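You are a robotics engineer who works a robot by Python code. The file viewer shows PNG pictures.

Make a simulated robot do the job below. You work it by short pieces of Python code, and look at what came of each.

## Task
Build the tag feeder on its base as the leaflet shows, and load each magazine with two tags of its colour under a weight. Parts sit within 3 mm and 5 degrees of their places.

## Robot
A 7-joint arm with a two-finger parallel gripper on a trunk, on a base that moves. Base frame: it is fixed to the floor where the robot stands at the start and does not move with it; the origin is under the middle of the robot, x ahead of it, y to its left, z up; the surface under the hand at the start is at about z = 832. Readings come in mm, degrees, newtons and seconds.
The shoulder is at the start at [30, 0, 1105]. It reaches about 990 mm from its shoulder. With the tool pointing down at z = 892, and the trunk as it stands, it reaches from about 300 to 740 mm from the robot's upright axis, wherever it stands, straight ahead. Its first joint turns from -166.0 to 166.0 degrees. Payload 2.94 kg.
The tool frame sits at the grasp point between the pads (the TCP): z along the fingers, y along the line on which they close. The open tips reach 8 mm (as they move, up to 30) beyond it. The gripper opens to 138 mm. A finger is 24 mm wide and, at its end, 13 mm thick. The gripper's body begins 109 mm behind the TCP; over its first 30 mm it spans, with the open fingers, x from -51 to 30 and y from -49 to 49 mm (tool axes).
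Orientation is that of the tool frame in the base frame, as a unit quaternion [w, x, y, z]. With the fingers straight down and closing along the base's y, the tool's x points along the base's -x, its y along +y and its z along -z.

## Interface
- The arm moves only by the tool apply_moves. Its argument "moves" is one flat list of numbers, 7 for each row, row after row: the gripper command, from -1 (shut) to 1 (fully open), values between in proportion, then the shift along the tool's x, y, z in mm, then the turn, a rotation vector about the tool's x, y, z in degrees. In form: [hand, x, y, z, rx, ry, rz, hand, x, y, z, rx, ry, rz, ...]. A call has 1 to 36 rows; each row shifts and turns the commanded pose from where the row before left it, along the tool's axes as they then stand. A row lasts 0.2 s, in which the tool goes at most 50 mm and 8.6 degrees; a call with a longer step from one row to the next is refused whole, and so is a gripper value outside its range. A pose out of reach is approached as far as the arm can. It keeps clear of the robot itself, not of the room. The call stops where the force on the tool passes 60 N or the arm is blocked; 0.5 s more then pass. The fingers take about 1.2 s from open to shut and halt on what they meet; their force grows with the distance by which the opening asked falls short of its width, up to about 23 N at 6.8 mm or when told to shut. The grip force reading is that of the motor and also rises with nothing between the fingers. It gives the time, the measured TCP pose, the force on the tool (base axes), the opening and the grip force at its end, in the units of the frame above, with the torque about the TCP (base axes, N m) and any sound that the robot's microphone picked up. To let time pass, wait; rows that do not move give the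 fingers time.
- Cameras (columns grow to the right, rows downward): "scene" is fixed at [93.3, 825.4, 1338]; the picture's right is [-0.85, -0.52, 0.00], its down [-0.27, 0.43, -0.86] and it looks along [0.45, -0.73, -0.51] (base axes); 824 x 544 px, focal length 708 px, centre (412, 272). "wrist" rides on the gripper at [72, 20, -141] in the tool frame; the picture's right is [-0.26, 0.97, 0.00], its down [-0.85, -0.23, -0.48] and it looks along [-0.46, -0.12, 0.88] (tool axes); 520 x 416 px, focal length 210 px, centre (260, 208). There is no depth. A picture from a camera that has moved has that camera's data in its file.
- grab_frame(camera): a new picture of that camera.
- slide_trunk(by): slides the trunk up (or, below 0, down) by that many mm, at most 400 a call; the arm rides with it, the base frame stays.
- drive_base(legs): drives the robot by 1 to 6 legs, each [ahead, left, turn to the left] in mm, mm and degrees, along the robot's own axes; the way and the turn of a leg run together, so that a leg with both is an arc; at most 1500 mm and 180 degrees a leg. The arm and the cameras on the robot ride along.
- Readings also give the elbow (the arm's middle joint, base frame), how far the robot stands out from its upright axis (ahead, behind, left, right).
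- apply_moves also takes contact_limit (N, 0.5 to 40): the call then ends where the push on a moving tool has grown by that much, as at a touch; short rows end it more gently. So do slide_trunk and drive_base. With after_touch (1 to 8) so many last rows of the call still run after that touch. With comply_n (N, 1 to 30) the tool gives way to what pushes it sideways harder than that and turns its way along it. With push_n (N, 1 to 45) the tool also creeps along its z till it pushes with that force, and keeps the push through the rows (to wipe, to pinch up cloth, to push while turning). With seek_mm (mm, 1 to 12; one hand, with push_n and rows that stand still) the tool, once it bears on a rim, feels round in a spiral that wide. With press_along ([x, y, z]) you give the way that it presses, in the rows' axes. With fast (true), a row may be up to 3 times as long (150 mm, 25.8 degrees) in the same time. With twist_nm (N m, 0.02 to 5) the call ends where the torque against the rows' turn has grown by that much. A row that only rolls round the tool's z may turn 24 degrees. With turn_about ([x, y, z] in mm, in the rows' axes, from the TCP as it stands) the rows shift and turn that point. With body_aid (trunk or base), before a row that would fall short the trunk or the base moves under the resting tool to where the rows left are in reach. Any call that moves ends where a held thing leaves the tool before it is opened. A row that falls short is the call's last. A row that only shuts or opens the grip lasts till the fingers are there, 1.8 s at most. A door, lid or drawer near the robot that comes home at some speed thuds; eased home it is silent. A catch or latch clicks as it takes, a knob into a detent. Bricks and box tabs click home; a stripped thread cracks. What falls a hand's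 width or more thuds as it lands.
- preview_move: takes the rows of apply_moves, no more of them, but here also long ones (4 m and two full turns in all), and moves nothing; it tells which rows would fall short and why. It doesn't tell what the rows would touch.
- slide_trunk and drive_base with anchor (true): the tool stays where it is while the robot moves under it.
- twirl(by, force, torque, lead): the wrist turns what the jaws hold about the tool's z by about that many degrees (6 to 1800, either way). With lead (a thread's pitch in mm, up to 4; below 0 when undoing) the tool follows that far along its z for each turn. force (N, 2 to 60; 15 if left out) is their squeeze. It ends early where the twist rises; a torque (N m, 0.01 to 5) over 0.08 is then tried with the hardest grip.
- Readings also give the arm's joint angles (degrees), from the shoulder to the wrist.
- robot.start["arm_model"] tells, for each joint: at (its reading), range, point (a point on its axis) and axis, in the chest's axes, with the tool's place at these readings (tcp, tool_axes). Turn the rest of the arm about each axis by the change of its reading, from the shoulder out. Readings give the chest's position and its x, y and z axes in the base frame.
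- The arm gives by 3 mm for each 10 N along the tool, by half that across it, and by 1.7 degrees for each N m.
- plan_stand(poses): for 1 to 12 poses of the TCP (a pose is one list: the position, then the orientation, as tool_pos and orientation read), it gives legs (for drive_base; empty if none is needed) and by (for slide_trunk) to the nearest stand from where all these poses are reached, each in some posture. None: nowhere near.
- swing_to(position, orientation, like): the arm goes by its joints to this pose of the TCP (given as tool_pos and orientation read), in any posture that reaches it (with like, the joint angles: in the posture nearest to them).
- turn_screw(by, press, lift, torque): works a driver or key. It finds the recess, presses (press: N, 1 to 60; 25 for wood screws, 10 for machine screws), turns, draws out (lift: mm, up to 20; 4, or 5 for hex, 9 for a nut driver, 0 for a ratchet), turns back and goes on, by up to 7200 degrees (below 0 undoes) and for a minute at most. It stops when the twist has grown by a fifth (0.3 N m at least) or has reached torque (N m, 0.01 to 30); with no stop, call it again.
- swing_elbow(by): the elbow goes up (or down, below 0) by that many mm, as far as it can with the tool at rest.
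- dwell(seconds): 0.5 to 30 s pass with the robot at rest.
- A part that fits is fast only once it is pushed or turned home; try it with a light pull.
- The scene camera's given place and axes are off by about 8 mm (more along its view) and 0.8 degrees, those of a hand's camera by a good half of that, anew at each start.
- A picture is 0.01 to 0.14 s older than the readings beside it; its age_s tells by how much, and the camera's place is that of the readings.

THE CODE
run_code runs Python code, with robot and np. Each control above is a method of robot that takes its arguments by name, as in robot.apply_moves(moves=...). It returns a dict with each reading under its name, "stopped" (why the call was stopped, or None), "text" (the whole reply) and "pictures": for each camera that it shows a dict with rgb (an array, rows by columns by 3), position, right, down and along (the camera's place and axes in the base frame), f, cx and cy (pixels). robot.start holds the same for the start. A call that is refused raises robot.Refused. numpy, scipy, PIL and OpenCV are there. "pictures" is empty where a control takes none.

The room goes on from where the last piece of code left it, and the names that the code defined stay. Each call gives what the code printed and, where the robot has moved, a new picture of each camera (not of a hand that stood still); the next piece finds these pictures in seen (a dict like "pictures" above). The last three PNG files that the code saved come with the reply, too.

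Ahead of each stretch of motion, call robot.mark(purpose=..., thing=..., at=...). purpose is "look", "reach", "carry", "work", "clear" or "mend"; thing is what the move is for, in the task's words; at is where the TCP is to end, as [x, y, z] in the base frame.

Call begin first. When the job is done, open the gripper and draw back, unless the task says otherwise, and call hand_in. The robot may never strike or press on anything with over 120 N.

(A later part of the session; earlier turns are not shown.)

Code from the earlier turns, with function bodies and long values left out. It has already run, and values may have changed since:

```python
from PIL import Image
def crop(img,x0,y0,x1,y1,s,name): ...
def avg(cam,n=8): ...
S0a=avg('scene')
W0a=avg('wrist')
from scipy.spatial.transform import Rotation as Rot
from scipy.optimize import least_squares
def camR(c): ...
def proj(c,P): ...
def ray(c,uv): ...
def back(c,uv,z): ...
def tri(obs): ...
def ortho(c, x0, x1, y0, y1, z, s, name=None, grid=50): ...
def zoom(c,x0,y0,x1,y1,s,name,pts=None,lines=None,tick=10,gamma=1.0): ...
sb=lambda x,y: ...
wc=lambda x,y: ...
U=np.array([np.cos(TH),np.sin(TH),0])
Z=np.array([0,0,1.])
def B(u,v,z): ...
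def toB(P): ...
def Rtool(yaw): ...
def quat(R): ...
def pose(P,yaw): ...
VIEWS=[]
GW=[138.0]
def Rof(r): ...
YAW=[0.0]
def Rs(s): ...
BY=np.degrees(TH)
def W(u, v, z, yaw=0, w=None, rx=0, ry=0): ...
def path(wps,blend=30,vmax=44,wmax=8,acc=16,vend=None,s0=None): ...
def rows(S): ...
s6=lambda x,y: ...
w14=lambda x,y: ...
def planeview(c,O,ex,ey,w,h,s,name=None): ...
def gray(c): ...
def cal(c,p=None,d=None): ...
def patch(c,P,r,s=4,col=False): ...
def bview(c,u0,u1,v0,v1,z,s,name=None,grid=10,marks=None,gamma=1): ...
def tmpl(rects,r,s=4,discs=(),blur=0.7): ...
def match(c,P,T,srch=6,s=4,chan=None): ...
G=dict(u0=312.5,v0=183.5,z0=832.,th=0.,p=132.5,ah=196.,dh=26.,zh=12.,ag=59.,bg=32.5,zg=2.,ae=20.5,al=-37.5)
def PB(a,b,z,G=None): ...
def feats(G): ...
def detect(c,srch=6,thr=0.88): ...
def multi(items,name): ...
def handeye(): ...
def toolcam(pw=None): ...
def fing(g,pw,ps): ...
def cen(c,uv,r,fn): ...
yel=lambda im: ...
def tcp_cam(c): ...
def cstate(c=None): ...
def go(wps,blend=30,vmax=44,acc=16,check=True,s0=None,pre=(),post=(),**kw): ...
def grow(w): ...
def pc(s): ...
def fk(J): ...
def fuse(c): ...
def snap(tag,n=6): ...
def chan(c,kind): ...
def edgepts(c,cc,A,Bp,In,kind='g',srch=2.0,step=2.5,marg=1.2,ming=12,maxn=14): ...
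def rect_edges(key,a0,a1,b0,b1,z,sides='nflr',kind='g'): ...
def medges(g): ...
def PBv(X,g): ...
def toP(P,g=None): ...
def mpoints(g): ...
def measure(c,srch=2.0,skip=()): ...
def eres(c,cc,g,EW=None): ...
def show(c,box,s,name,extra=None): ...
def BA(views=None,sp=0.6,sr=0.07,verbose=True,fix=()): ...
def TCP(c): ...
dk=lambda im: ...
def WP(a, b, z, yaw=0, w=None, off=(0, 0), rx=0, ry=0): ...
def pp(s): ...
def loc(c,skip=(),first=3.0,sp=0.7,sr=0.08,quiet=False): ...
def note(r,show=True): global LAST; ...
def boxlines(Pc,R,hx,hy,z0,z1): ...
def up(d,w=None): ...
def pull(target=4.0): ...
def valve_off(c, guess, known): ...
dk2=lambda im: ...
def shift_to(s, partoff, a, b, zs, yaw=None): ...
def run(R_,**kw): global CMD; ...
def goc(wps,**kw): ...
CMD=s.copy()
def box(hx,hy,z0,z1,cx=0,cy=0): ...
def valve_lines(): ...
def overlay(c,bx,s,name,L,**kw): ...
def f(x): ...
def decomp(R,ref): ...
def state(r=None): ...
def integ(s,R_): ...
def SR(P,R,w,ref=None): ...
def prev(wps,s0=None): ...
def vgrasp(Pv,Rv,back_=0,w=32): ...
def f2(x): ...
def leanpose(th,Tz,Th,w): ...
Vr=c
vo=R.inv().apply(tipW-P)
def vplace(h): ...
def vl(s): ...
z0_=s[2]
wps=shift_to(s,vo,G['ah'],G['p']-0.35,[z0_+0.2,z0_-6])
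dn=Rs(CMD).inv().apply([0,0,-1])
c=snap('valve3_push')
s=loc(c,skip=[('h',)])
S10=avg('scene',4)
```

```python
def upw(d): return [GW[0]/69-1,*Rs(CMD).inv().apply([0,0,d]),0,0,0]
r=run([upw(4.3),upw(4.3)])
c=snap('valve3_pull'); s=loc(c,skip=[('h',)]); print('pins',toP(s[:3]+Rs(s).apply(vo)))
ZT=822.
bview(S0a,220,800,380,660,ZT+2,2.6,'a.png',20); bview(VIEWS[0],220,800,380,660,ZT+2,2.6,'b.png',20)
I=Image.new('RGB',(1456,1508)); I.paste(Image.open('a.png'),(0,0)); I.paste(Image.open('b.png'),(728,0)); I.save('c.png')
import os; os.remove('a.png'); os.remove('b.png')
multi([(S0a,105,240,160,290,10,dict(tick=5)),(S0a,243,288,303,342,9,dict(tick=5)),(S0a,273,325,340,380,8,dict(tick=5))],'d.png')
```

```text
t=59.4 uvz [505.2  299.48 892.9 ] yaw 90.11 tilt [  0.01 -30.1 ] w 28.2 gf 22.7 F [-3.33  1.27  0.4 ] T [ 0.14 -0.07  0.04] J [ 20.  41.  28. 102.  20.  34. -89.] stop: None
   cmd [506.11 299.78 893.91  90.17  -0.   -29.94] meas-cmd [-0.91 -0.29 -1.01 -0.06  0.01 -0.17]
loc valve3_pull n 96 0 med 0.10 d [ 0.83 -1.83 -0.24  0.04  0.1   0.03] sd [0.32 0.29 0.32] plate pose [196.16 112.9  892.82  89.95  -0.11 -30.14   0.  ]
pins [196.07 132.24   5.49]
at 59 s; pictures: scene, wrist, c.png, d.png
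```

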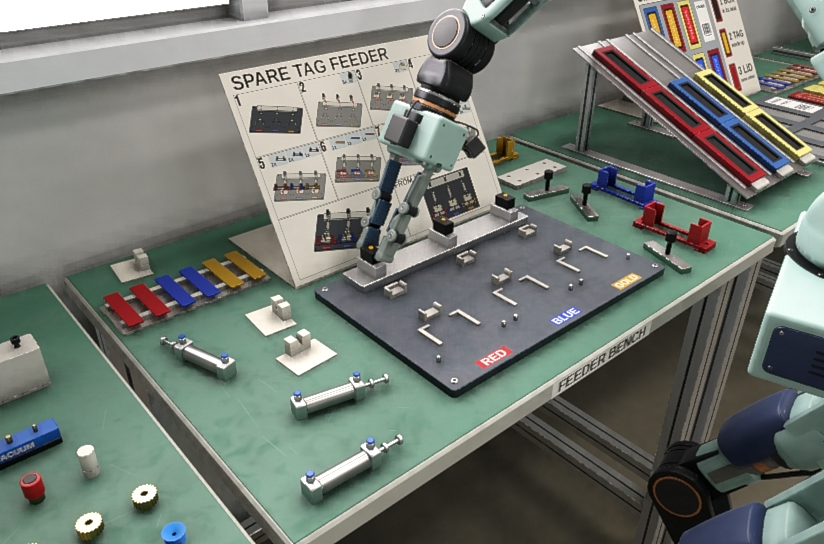

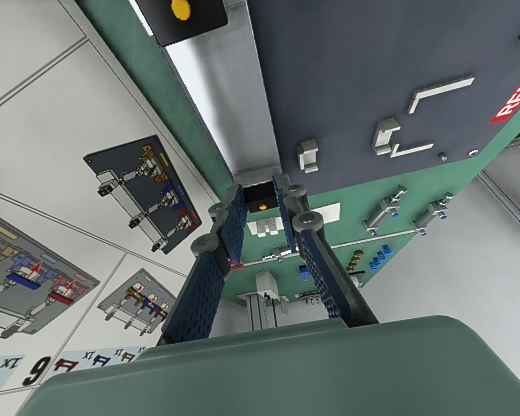

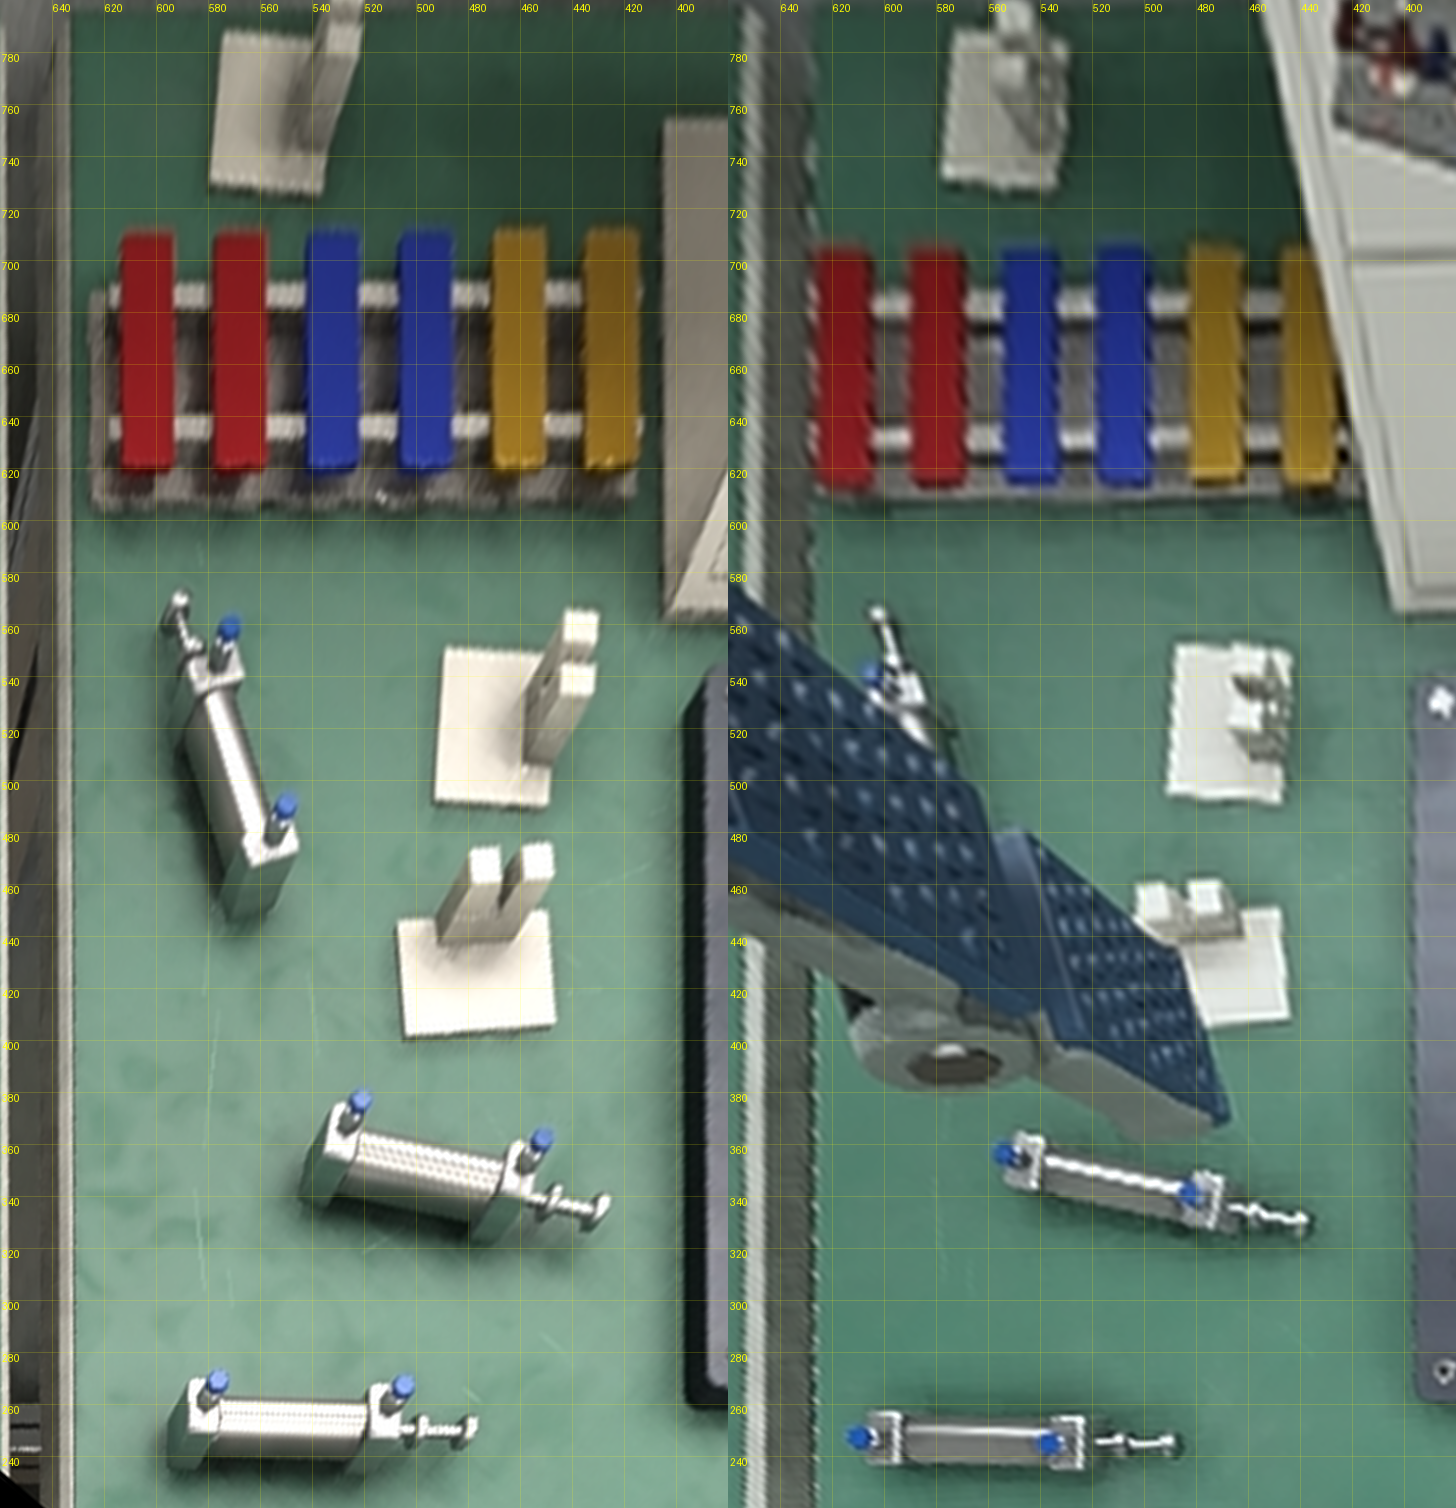

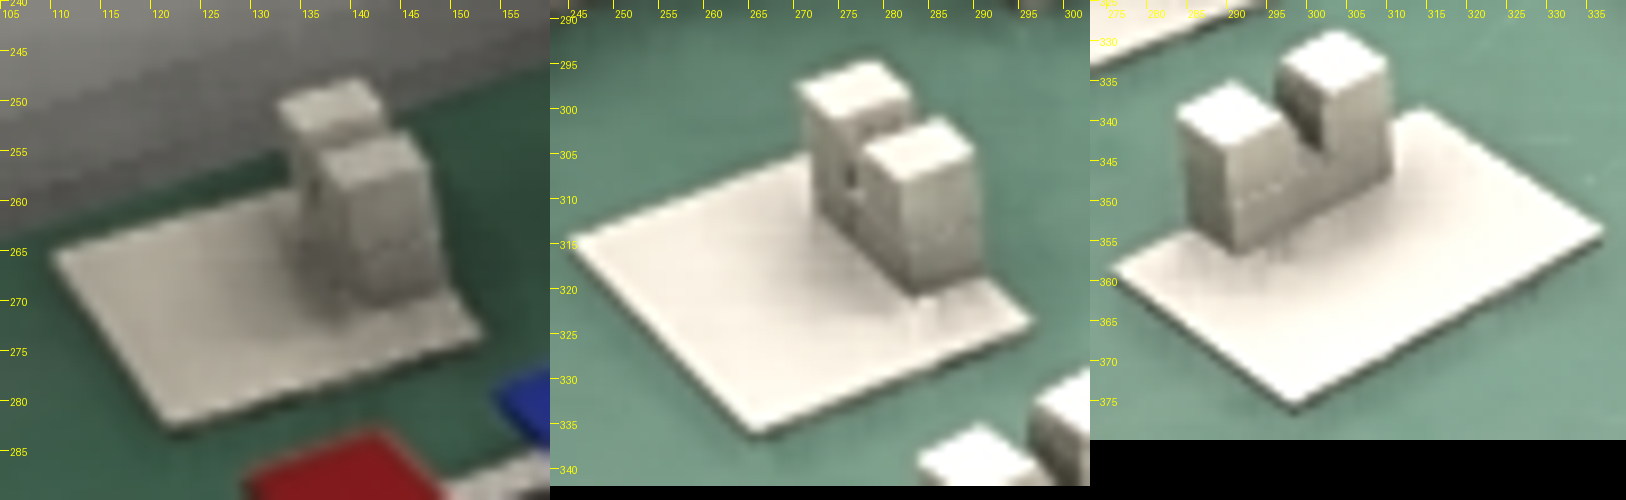

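```python
r=run([upw(1.8)])
zoom(S0a,620,190,824,544,4,'a.png',tick=20,gamma=0.7); zoom(Vr,370,0,520,190,7,'b.png',tick=10,gamma=0.7)
cs=cal(S0a)
def ony(c,uv,y): d=ray(c,uv); return c['position']+d*(y-c['position'][1])/d[1]
for y in(50,80,110): print(y,[ony(cs,uv,y) for uv in[(690,497),(753,372),(765,312),(800,230),(770,395),(720,440)]])
print(toB(back(cs,np.array([(310,541.),(772,240)]),822)))
```

```text
t=59.7 uvz [505.1  299.45 893.  ] yaw 90.04 tilt [  0.09 -30.01] w 28.2 gf 22.7 F [ 0.98  3.24 -4.2 ] T [ 0.12 -0.11  0.03] J [ 20.  40.  28. 102.  20.  34. -89.] stop: None
   cmd [506.11 299.78 895.71  90.17  -0.   -29.94] meas-cmd [-1.01 -0.32 -2.71 -0.13  0.09 -0.08]
50 [array([123.18,  50.  , 577.82]), array([ 96.06,  50.  , 807.11]), array([102.95,  50.  , 890.55]), array([ 94.48,  50.  , 997.48]), array([ 71.33,  50.  , 782.94]), array([108.45,  50.  , 691.22])]
80 [array([121.9 ,  80.  , 606.91]), array([ 95.83,  80.  , 827.4 ]), array([102.45,  80.  , 907.65]), array([  94.31,   80.  , 1010.47]), array([ 72.05,  80.  , 804.16]), array([107.74,  80.  , 715.96])]
110 [array([120.63, 110.  , 636.  ]), array([ 95.59, 110.  , 847.7 ]), array([101.95, 110.  , 924.74]), array([  94.14,  110.  , 1023.46]), array([ 72.76, 110.  , 825.39]), array([107.03, 110.  , 740.71])]
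[[ 205.43  618.47  822.  ]
 [ 210.82 -241.95  822.  ]]
at 60 s; pictures: scene, wrist, a.png, b.png
```

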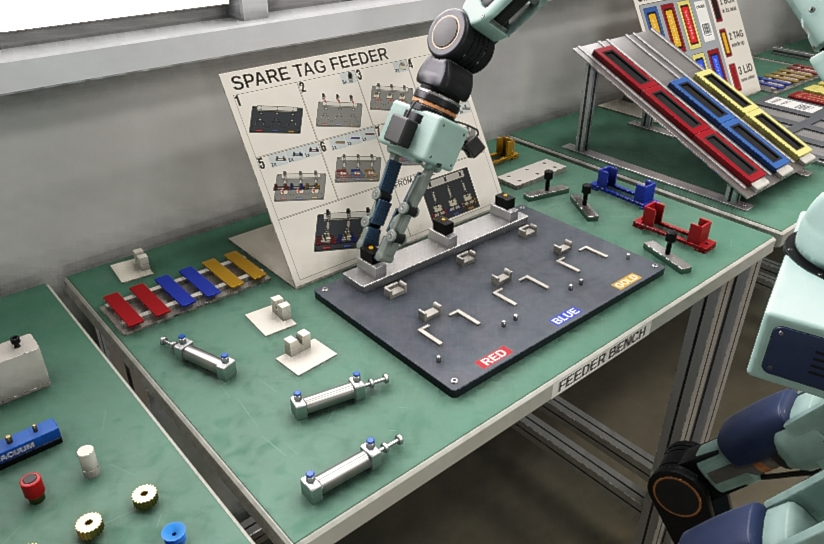

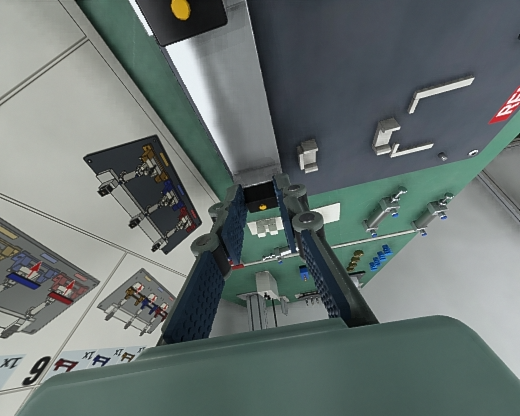

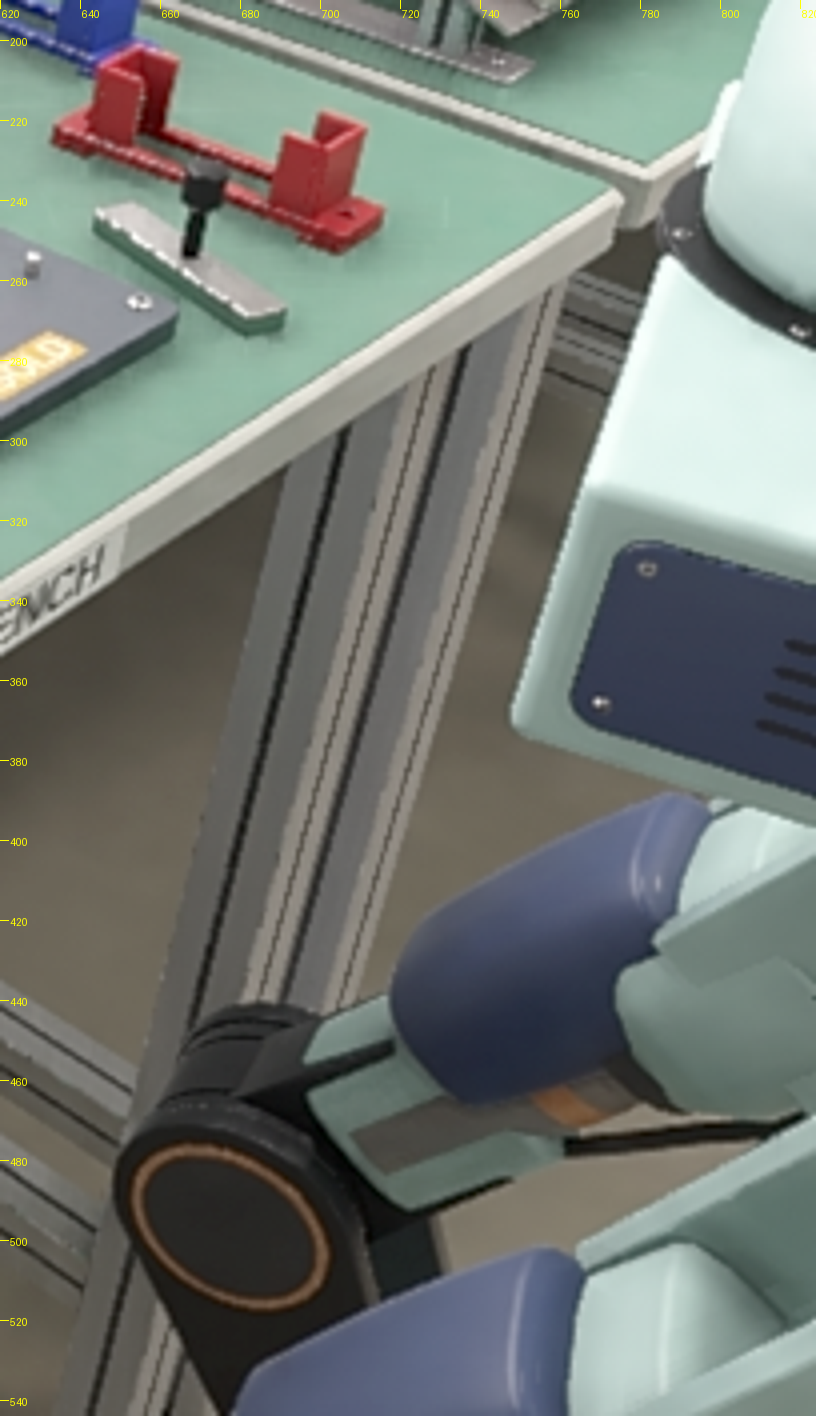

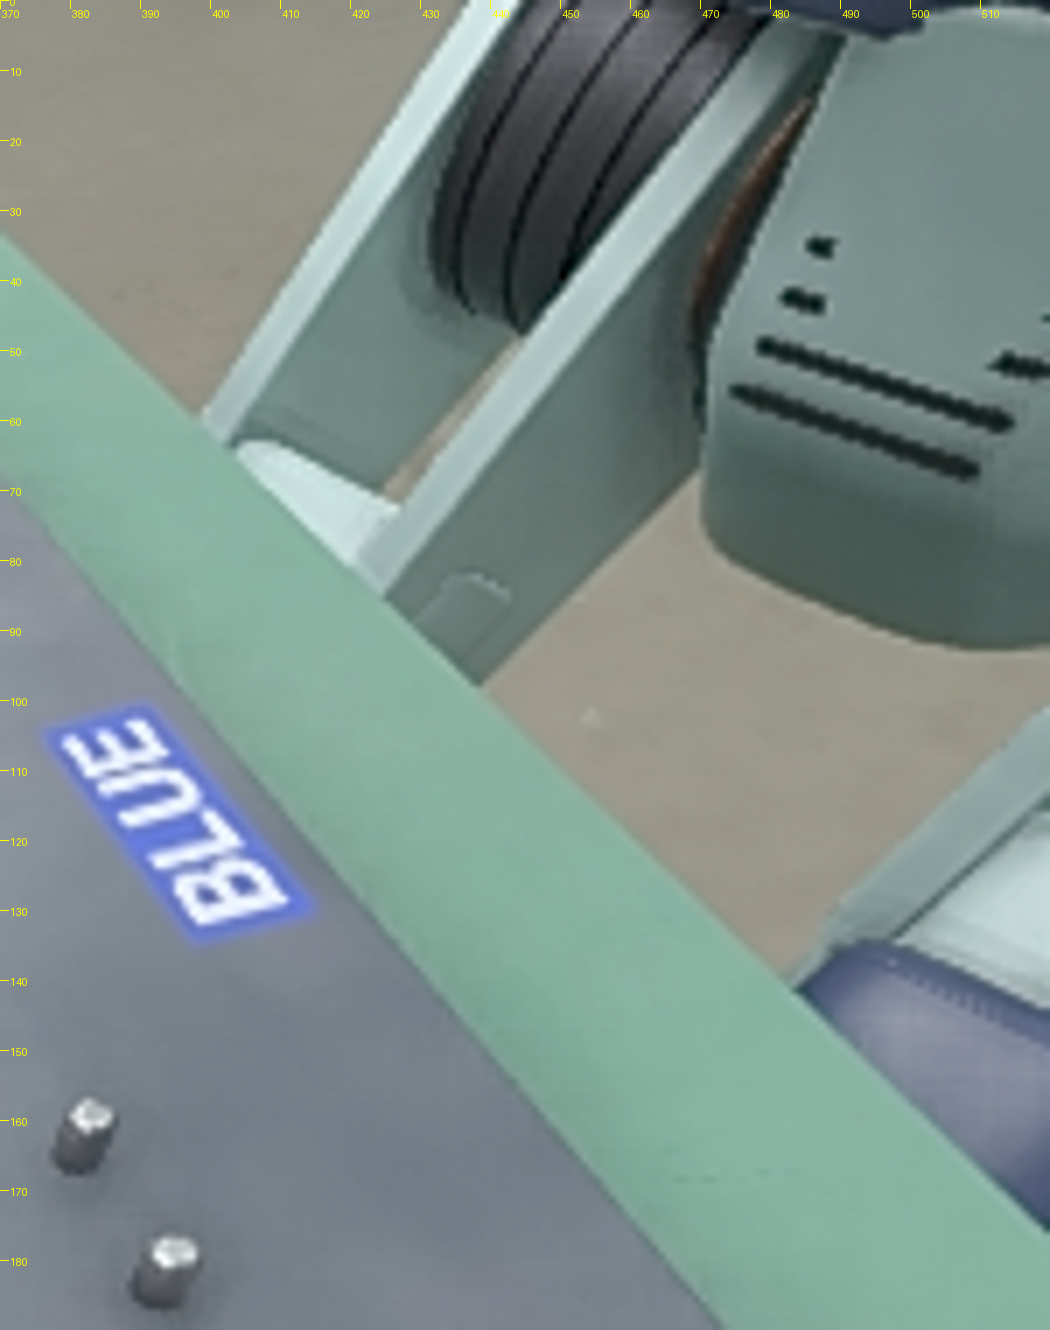

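```python
def onu(c,uv,u): d=ray(c,uv); return toB(c['position']+d*(u-c['position']@U)/(d@U))
for u in(230,260,290): print(u,[onu(cs,uv,u) for uv in[(758,264),(704,440),(722,282),(681,438)]])
print('wheels',back(cal(W0a),np.array([(225,40.),(165,35.),(140,55.)]),60))
# slider model: origin at the middle of the rear edge on the underside, x toward the rear
SL=dict(L=44.,hw=29.,t=1.5,bt=12.,bw=15.,bh=23.,sw=4.)
def slider_lines():
    L=box(SL['L']/2,SL['hw'],0,SL['t'],cx=-SL['L']/2)[:2]
    for sg in(-1,1): L+=box(SL['bt']/2,(SL['bw']-SL['sw'])/2,SL['t'],SL['bh'],cx=-SL['bt']/2,cy=sg*(SL['bw']+SL['sw'])/2)
    return L
def place(L,u,v,z,yaw): R=Rot.from_euler('z',yaw+BY,degrees=True); return [B(u,v,z)+R.apply(l) for l in L]
d9=lambda x,y:(243+(x-550)/9,288+y/9); d8=lambda x,y:(273+(x-1090)/8,325+y/8); d10=lambda x,y:(105+x/10,240+y/10)
obsA=[(('L',1),d8(1297,410)),(('L',-1),d8(1606,230)),((0,1),d8(1110,268)),((0,-1),d8(1425,107))]
obsB=[(('L',1),d9(566,243)),(('L',-1),d9(755,432)),((0,-1),d9(1035,320))]
obsC=[(('L',1),d10(50,256)),(('L',-1),d10(170,428)),((0,-1),d10(484,337))]
SLP={}
for nm,ob,g0 in[('A',obsA,(448,478,4)),('B',obsB,(520,447,-93)),('C',obsC,(755,533,-95))]:
    def f(x): return np.concatenate([proj(cs,place([np.array([-SL['L'] if a_=='L' else 0,b_*SL['hw'],SL['t']])],x[0],x[1],822,x[2])[0])-uv for (a_,b_),uv in ob])
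    r=least_squares(f,g0); SLP[nm]=r.x; print(nm,r.x,r.fun)
L=sum([place(slider_lines(),*SLP[k][:2],822,SLP[k][2]) for k in SLP],[])
overlay(S0a,(235,285,345,385),12,'a.png',L,tick=10); overlay(VIEWS[0],(315,175,365,320),10,'b.png',L,tick=10)
```

```text
230 [array([ 230.  , -267.52,  760.95]), array([ 230.  , -256.67,  377.91]), array([ 230.  , -146.48,  773.86]), array([ 230.  , -150.13,  448.98])]
260 [array([ 260.  , -350.93,  716.88]), array([ 260.  , -339.25,  304.49]), array([ 260.  , -220.62,  730.77]), array([ 260.  , -224.55,  381.  ])]
290 [array([ 290.  , -434.35,  672.8 ]), array([ 290.  , -421.84,  231.06]), array([ 290.  , -294.76,  687.69]), array([ 290.  , -298.97,  313.02])]
wheels [[  73.39  102.63   60.  ]
 [ -10.84 -146.63   60.  ]
 [  25.38 -290.04   60.  ]]
A [447.97 478.02   4.53] [-0.26 -0.54  0.28  0.19  0.23  0.34 -0.25  0.06]
B [519.96 446.73 -93.06] [-0.17 -0.1  -0.04 -0.04  0.2   0.12]
C [755.25 532.97 -95.19] [-0.01  0.01 -0.19  0.08  0.2  -0.11]
at 60 s; pictures: a.png, b.png
```

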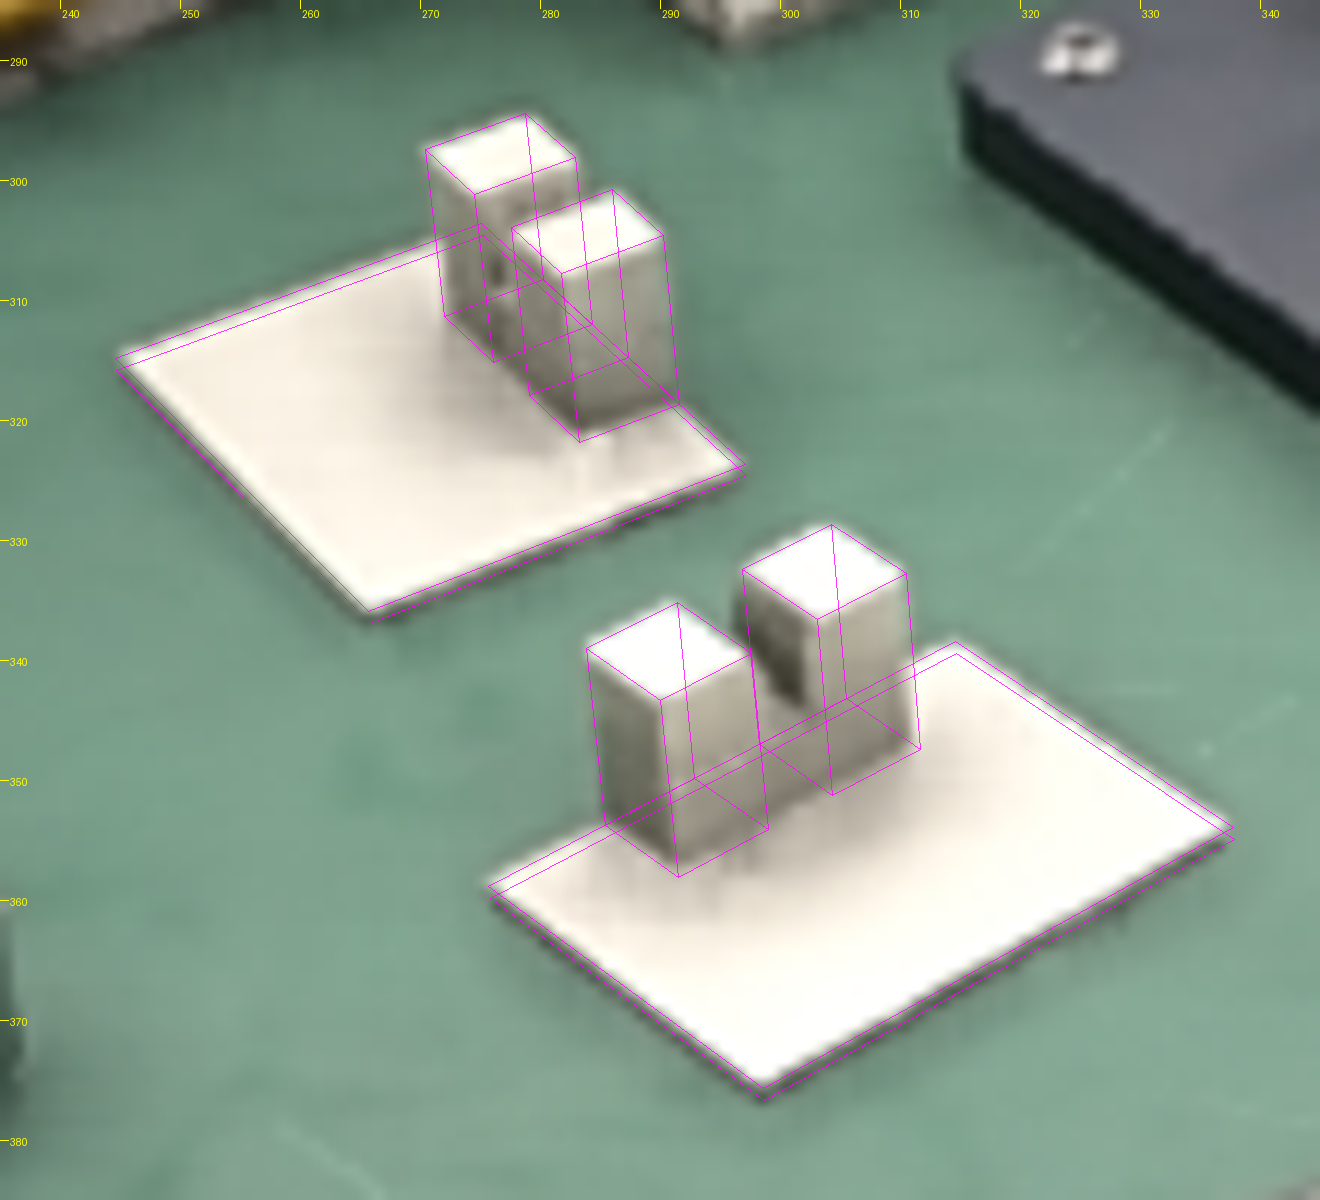

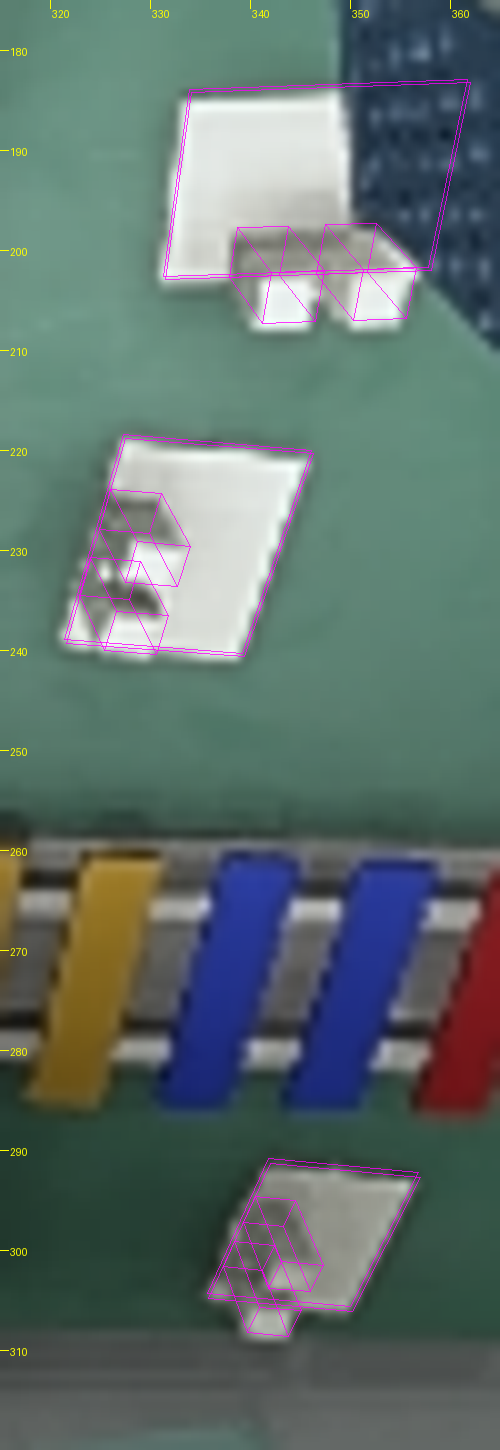

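```python
CMD[:3]=s[:3]+B(0,-0.3,2.5)
robot.mark(purpose='clear',thing='valve',at=[float(x) for x in CMD[:3]+Rs(CMD).apply([0,0,-45])])
run([grow(44)])
def sgrasp(nm,z,w=44):
    u,v,y=SLP[nm]; return W(u-6*np.cos(np.radians(y)),v-6*np.sin(np.radians(y)),z,y,w)
w1=CMD.copy(); w1[:3]+=Rs(CMD).apply([0,0,-30])+Z*22; w1[5]=-24
robot.mark(purpose='reach',thing='slider',at=[float(x) for x in sgrasp('A',857)[:3]])
goc([w1,sgrasp('A',920),sgrasp('A',857)],blend=[18,28],post=[grow(0)])
c=snap('sliderA_grip'); s=loc(c,skip=[('h',)]); print(pc(s))
overlay(c,(190,110,340,240),9,'a.png',place(slider_lines(),*SLP['A'][:2],822,SLP['A'][2]),tick=5)
```

```text
t=61.1 uvz [506.19 298.32 892.8 ] yaw 90.04 tilt [  0.09 -30.01] w 44.1 gf 0.0 F [-0.25  0.13 -0.2 ] T [-0.02  0.   -0.01] J [ 20.  40.  28. 102.  20.  34. -89.] stop: None
    mean force [0.16, -0.01, 0.15]
   cmd [506.19 297.59 895.32  90.17  -0.   -29.94] meas-cmd [-0.    0.73 -2.52 -0.13  0.09 -0.08]
t=65.5 uvz [442.15 478.01 856.4 ] yaw 4.33 tilt [ 0.11 -0.01] w 30.3 gf 22.0 F [-1.08 -0.23  0.5 ] T [-0.02  0.03 -0.01] J [-38.  55. -12.  68.  12.  58.  38.] stop: None
   cmd [441.99 477.54 857.     4.53  -0.     0.  ] meas-cmd [ 0.16  0.47 -0.6  -0.2   0.11 -0.01]
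loc sliderA_grip n 117 0 med 0.11 d [-0.64 -0.13  0.02  0.03 -0.09 -0.02] sd [0.35 0.18 0.27] plate pose [132.01 292.33 857.14   4.14   0.06  -0.1    0.  ]
[441.5  477.13 857.14   4.31   0.06  -0.1    0.  ]
at 66 s; pictures: scene, wrist, a.png
```

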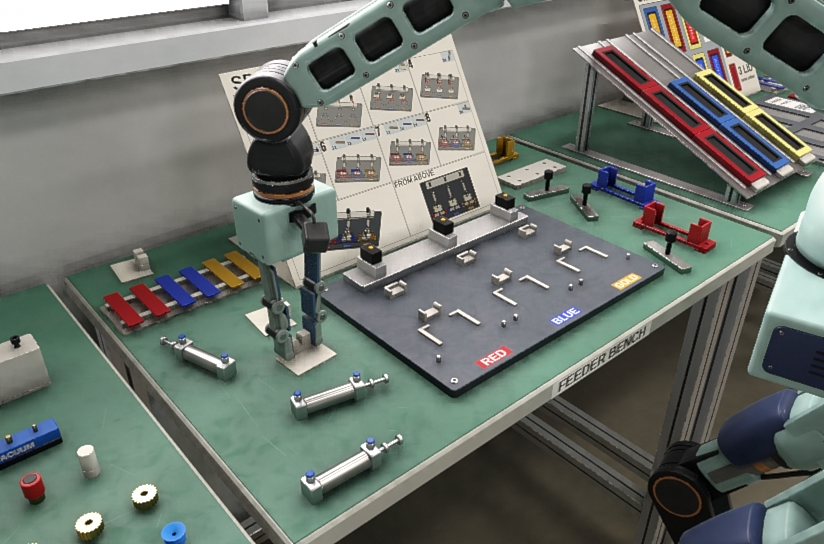

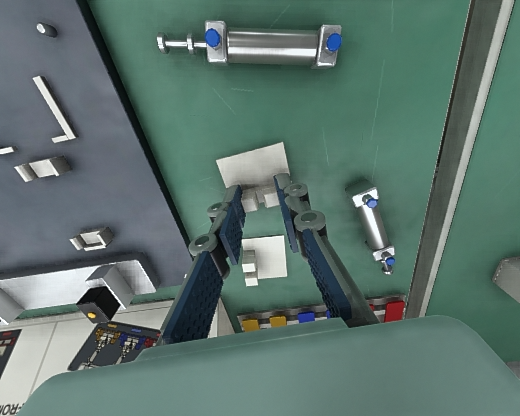

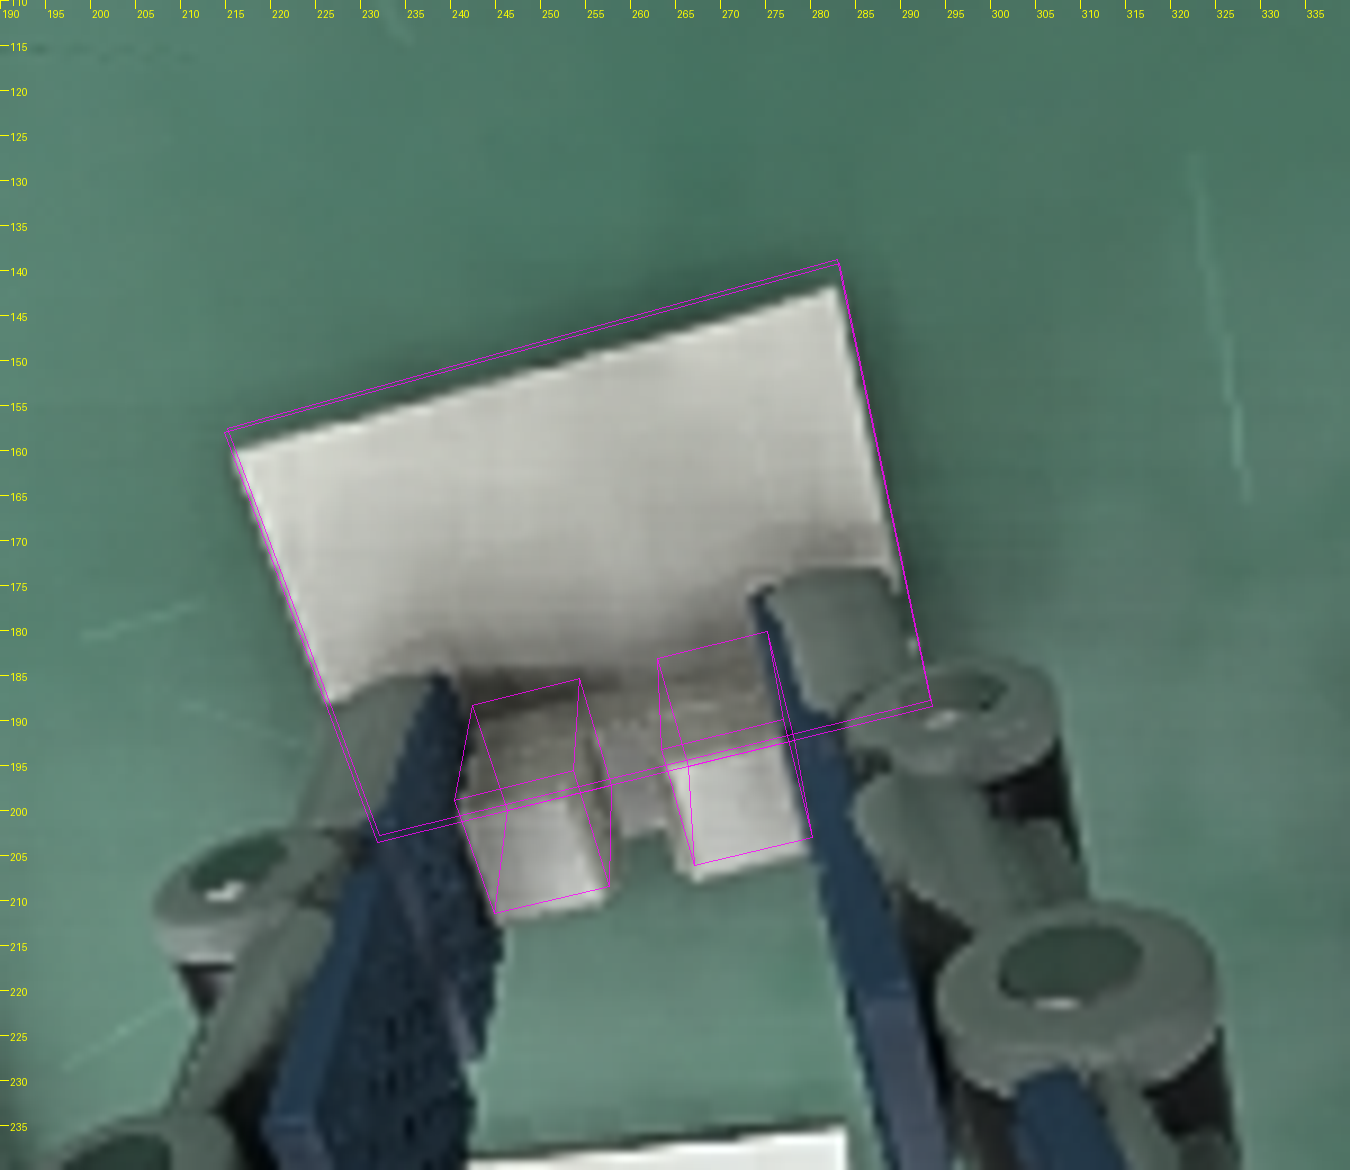

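```python
VA=c
def fitpart(fn,x0,views,prior=None,srchs=(3,2,1.2),bias=0.15,ming=8,verbose=True,pts=None):
    x=np.array(x0,float); x0=x.copy()
    for sr_ in srchs:
        M=[]
        for c,keep in views:
            cc=cal(c); idx=[];P=[]
            for n,(key,A,Bp,In,kind) in enumerate(fn(x)):
                if keep is not None and not keep(key): continue
                p=edgepts(c,cc,A,Bp,In,kind,sr_,ming=ming,maxn=12); idx+=[n]*len(p); P+=list(p)
            M.append((cc,np.array(idx,int),np.array(P).reshape(-1,2)))
        def res(x,split=False):
            EW=np.array([e[1:4] for e in fn(x)]); out=[]
            for cc,ei,ep in M:
                if not len(ei): out.append(np.zeros(0)); continue
                uv=proj(cc,EW[ei]); a,b,i=uv[:,0],uv[:,1],uv[:,2]; t=b-a; t/=np.linalg.norm(t,axis=1,keepdims=True)
                n=np.stack([-t[:,1],t[:,0]],1); n*=np.sign(((i-a)*n).sum(1))[:,None]
                out.append((((ep-a)*n).sum(1)+bias)/0.3)
            if split: return out
            out.append((x-x0)/(np.array(prior) if prior is not None else 10))
            if pts: out.append(pts(x))
            return np.concatenate(out)
        r=least_squares(res,x,loss='cauchy',f_scale=1.5); x=r.x
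    if verbose: print('fit',x,'sd',np.sqrt(np.diag(np.linalg.pinv(r.jac.T@r.jac))),[(len(e),round(float(np.median(abs(e))*0.3),2) if len(e) else None) for e in res(x,True)])
    return x
def tf(E,P,R): return [(k,P+R.apply(A),P+R.apply(Bp),P+R.apply(In),kind) for k,A,Bp,In,kind in E]
def sl_edges(d):
    E=rect_edges(('p',),-d['L'],0,-d['hw'],d['hw'],d['t'],'nlr','R')
    for sg in(-1,1):
        lo,hi=sorted((sg*d['bw'],sg*d['hw'])); E+=rect_edges(('q',sg),-d['L'],0,lo+2*(sg>0),hi-2*(sg<0),d['t'],'f','R')
        lo,hi=sorted((sg*d['bw'],sg*d['sw'])); E+=rect_edges(('b',sg),-d['bt'],0,lo,hi,d['bh'],'nflr','R')
    return E
def fB(x):
    d=dict(SL,L=x[4],hw=x[5],bh=x[6],bt=x[7],sw=x[8]); return tf(sl_edges(d),B(x[0],x[1],x[2]),Rot.from_euler('z',x[3]+BY,degrees=True))
xB=fitpart(fB,[520.5,446.7,822,-93,43,28.6,23,12,4],[(VA,None),(S0a,None),(VIEWS[0],lambda k:k[0]!='b')],prior=[3,3,2,2,2,1,2,1,1])
SL.update(L=xB[4],hw=xB[5],bh=xB[6],bt=xB[7],sw=xB[8])
overlay(VA,(230,225,300,295),12,'a.png',[np.array(e[1:3]) for e in fB(xB)],tick=5)
bview(VA,315,380,420,560,xB[2]+10,11,'b.png',5)
```

```text
fit [521.88 446.1  820.55 -93.79  43.61  28.82  22.83  11.86   4.47] sd [0.21 0.13 0.19 0.21 0.15 0.1  0.14 0.2  0.15] [(60, 0.14), (47, 0.15), (21, 0.12)]
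at 66 s; pictures: a.png, b.png
```

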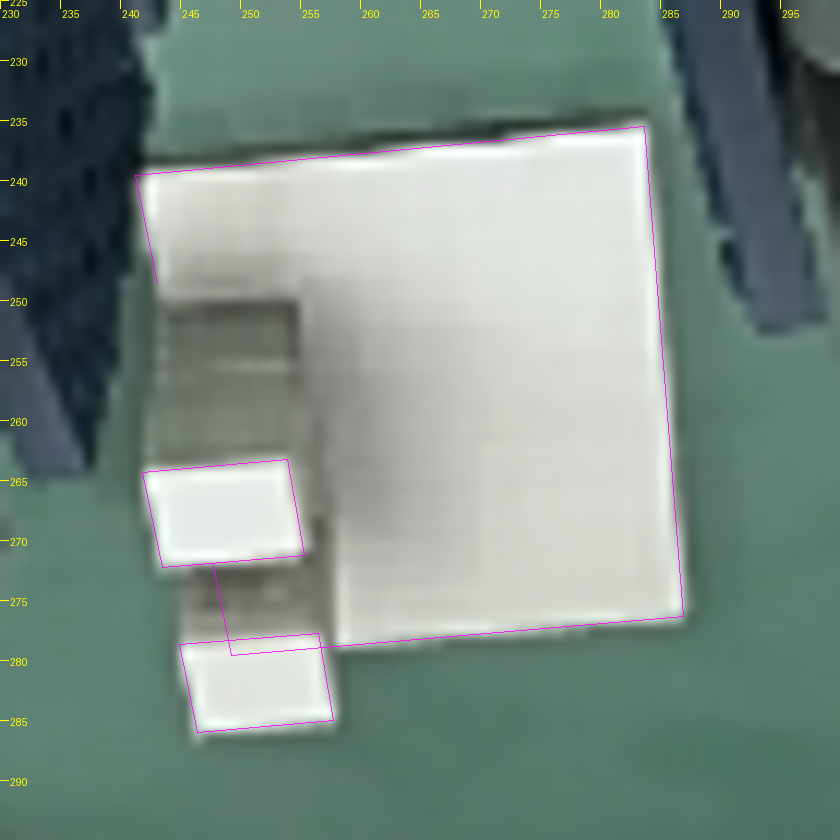

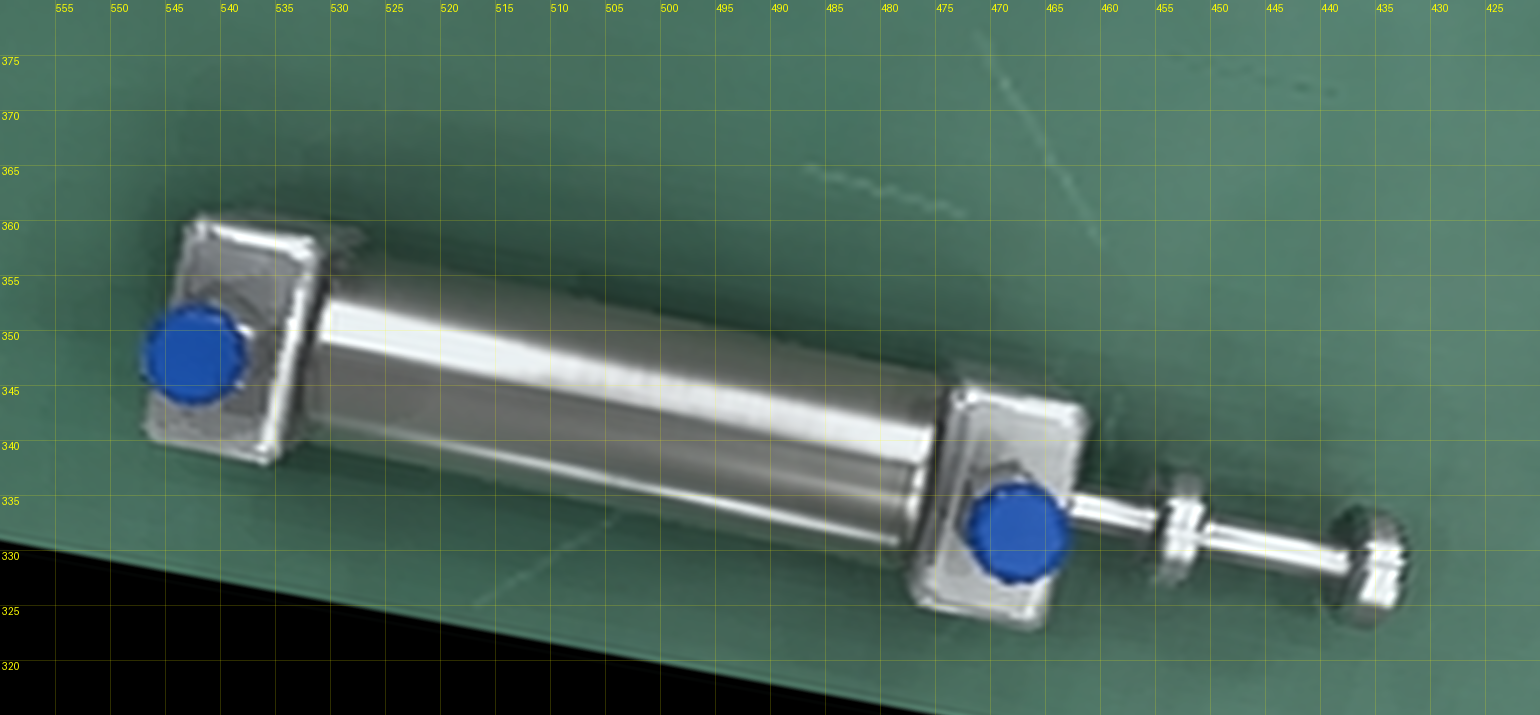

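```python
ZT=820.55
def fS(x): return tf(sl_edges(SL),B(x[0],x[1],ZT),Rot.from_euler('z',x[2]+BY,degrees=True))
def inhand(c,Pp,Rp):
    P,R=TCP(c); return R.inv().apply(Pp-P),R.inv()*Rp
keepS=lambda k:k[0]=='p' or (k[0]=='b' and k[-1]=='f')
x=fitpart(fS,[449.5,477.8,4.4],[(VA,keepS)],prior=[3,3,2])
so,sR=inhand(VA,B(x[0],x[1],ZT),Rot.from_euler('z',x[2]+BY,degrees=True)); print(so,(Rtool(0)*sR).as_rotvec(degrees=True))
def target(po,pR,a,b,h,pyaw=0,w=0,ref=None,level=True):
    # tool pose that puts the part's origin at plate (a,b,h) with yaw pyaw
    Rt=Rot.from_euler('z',pyaw+BY+G['th'],degrees=True)*pR.inv(); y,rx,ry=decomp(Rt,YAW[0] if ref is None else ref)
    if level: rx=ry=0
    s=np.array([0,0,0,y,rx,ry,w],float); s[:3]=PBv([a,b,h],G)-Rs(s).apply(po); return s
def partpose(s,po,pR):
    R=Rs(s); e=(Rot.from_euler('z',BY+G['th'],degrees=True).inv()*R*pR).as_euler('ZYX',degrees=True); return np.r_[toP(s[:3]+R.apply(po)),e]
AS=56.4
robot.mark(purpose='carry',thing='slider',at=[float(x) for x in target(so,sR,AS,G['p'],0)[:3]])
w1=CMD.copy(); w1[2]=902
goc([w1,target(so,sR,AS,G['p'],34),target(so,sR,AS,G['p'],7)],blend=[20,15],vmax=36,acc=9)
c=snap('sliderA_hover'); s=loc(c,skip=[('h',),('g',1),('s',1)]); print('slider',partpose(s,so,sR))
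def held_lines(s,po,pR,L): R=Rs(s); return [s[:3]+R.apply(po+pR.apply(l)) for l in L]
show(c,(150,60,370,240),7,'a.png',extra=held_lines(s,so,sR,slider_lines()))
```

```text
fit [450.06 477.65   4.38] sd [0.07 0.13 0.22] [(39, 0.08)]
[-8.51 -0.09 36.6 ] [0.06 0.1  0.07]
t=68.4 uvz [356.95 316.78 875.1 ] yaw 0.28 tilt [0.02 0.11] w 30.3 gf 23.0 F [-0.22  0.04 -0.5 ] T [-0.01  0.01 -0.04] J [-38.  30. -15. 112.  12.  39.  32.] stop: None
   cmd [357.86 316.68 875.47   0.1    0.    -0.  ] meas-cmd [-0.91  0.1  -0.37  0.18  0.02  0.11]
loc sliderA_hover n 235 0 med 0.10 d [-0.16 -0.13  1.3   0.06 -0.02  0.04] sd [0.17 0.09 0.14] plate pose [ 46.12 132.29 875.91   0.12  -0.1    0.14   0.  ]
slider [ 54.54 132.28   7.41   0.19   0.24   0.15]
at 68 s; pictures: scene, wrist, a.png
```

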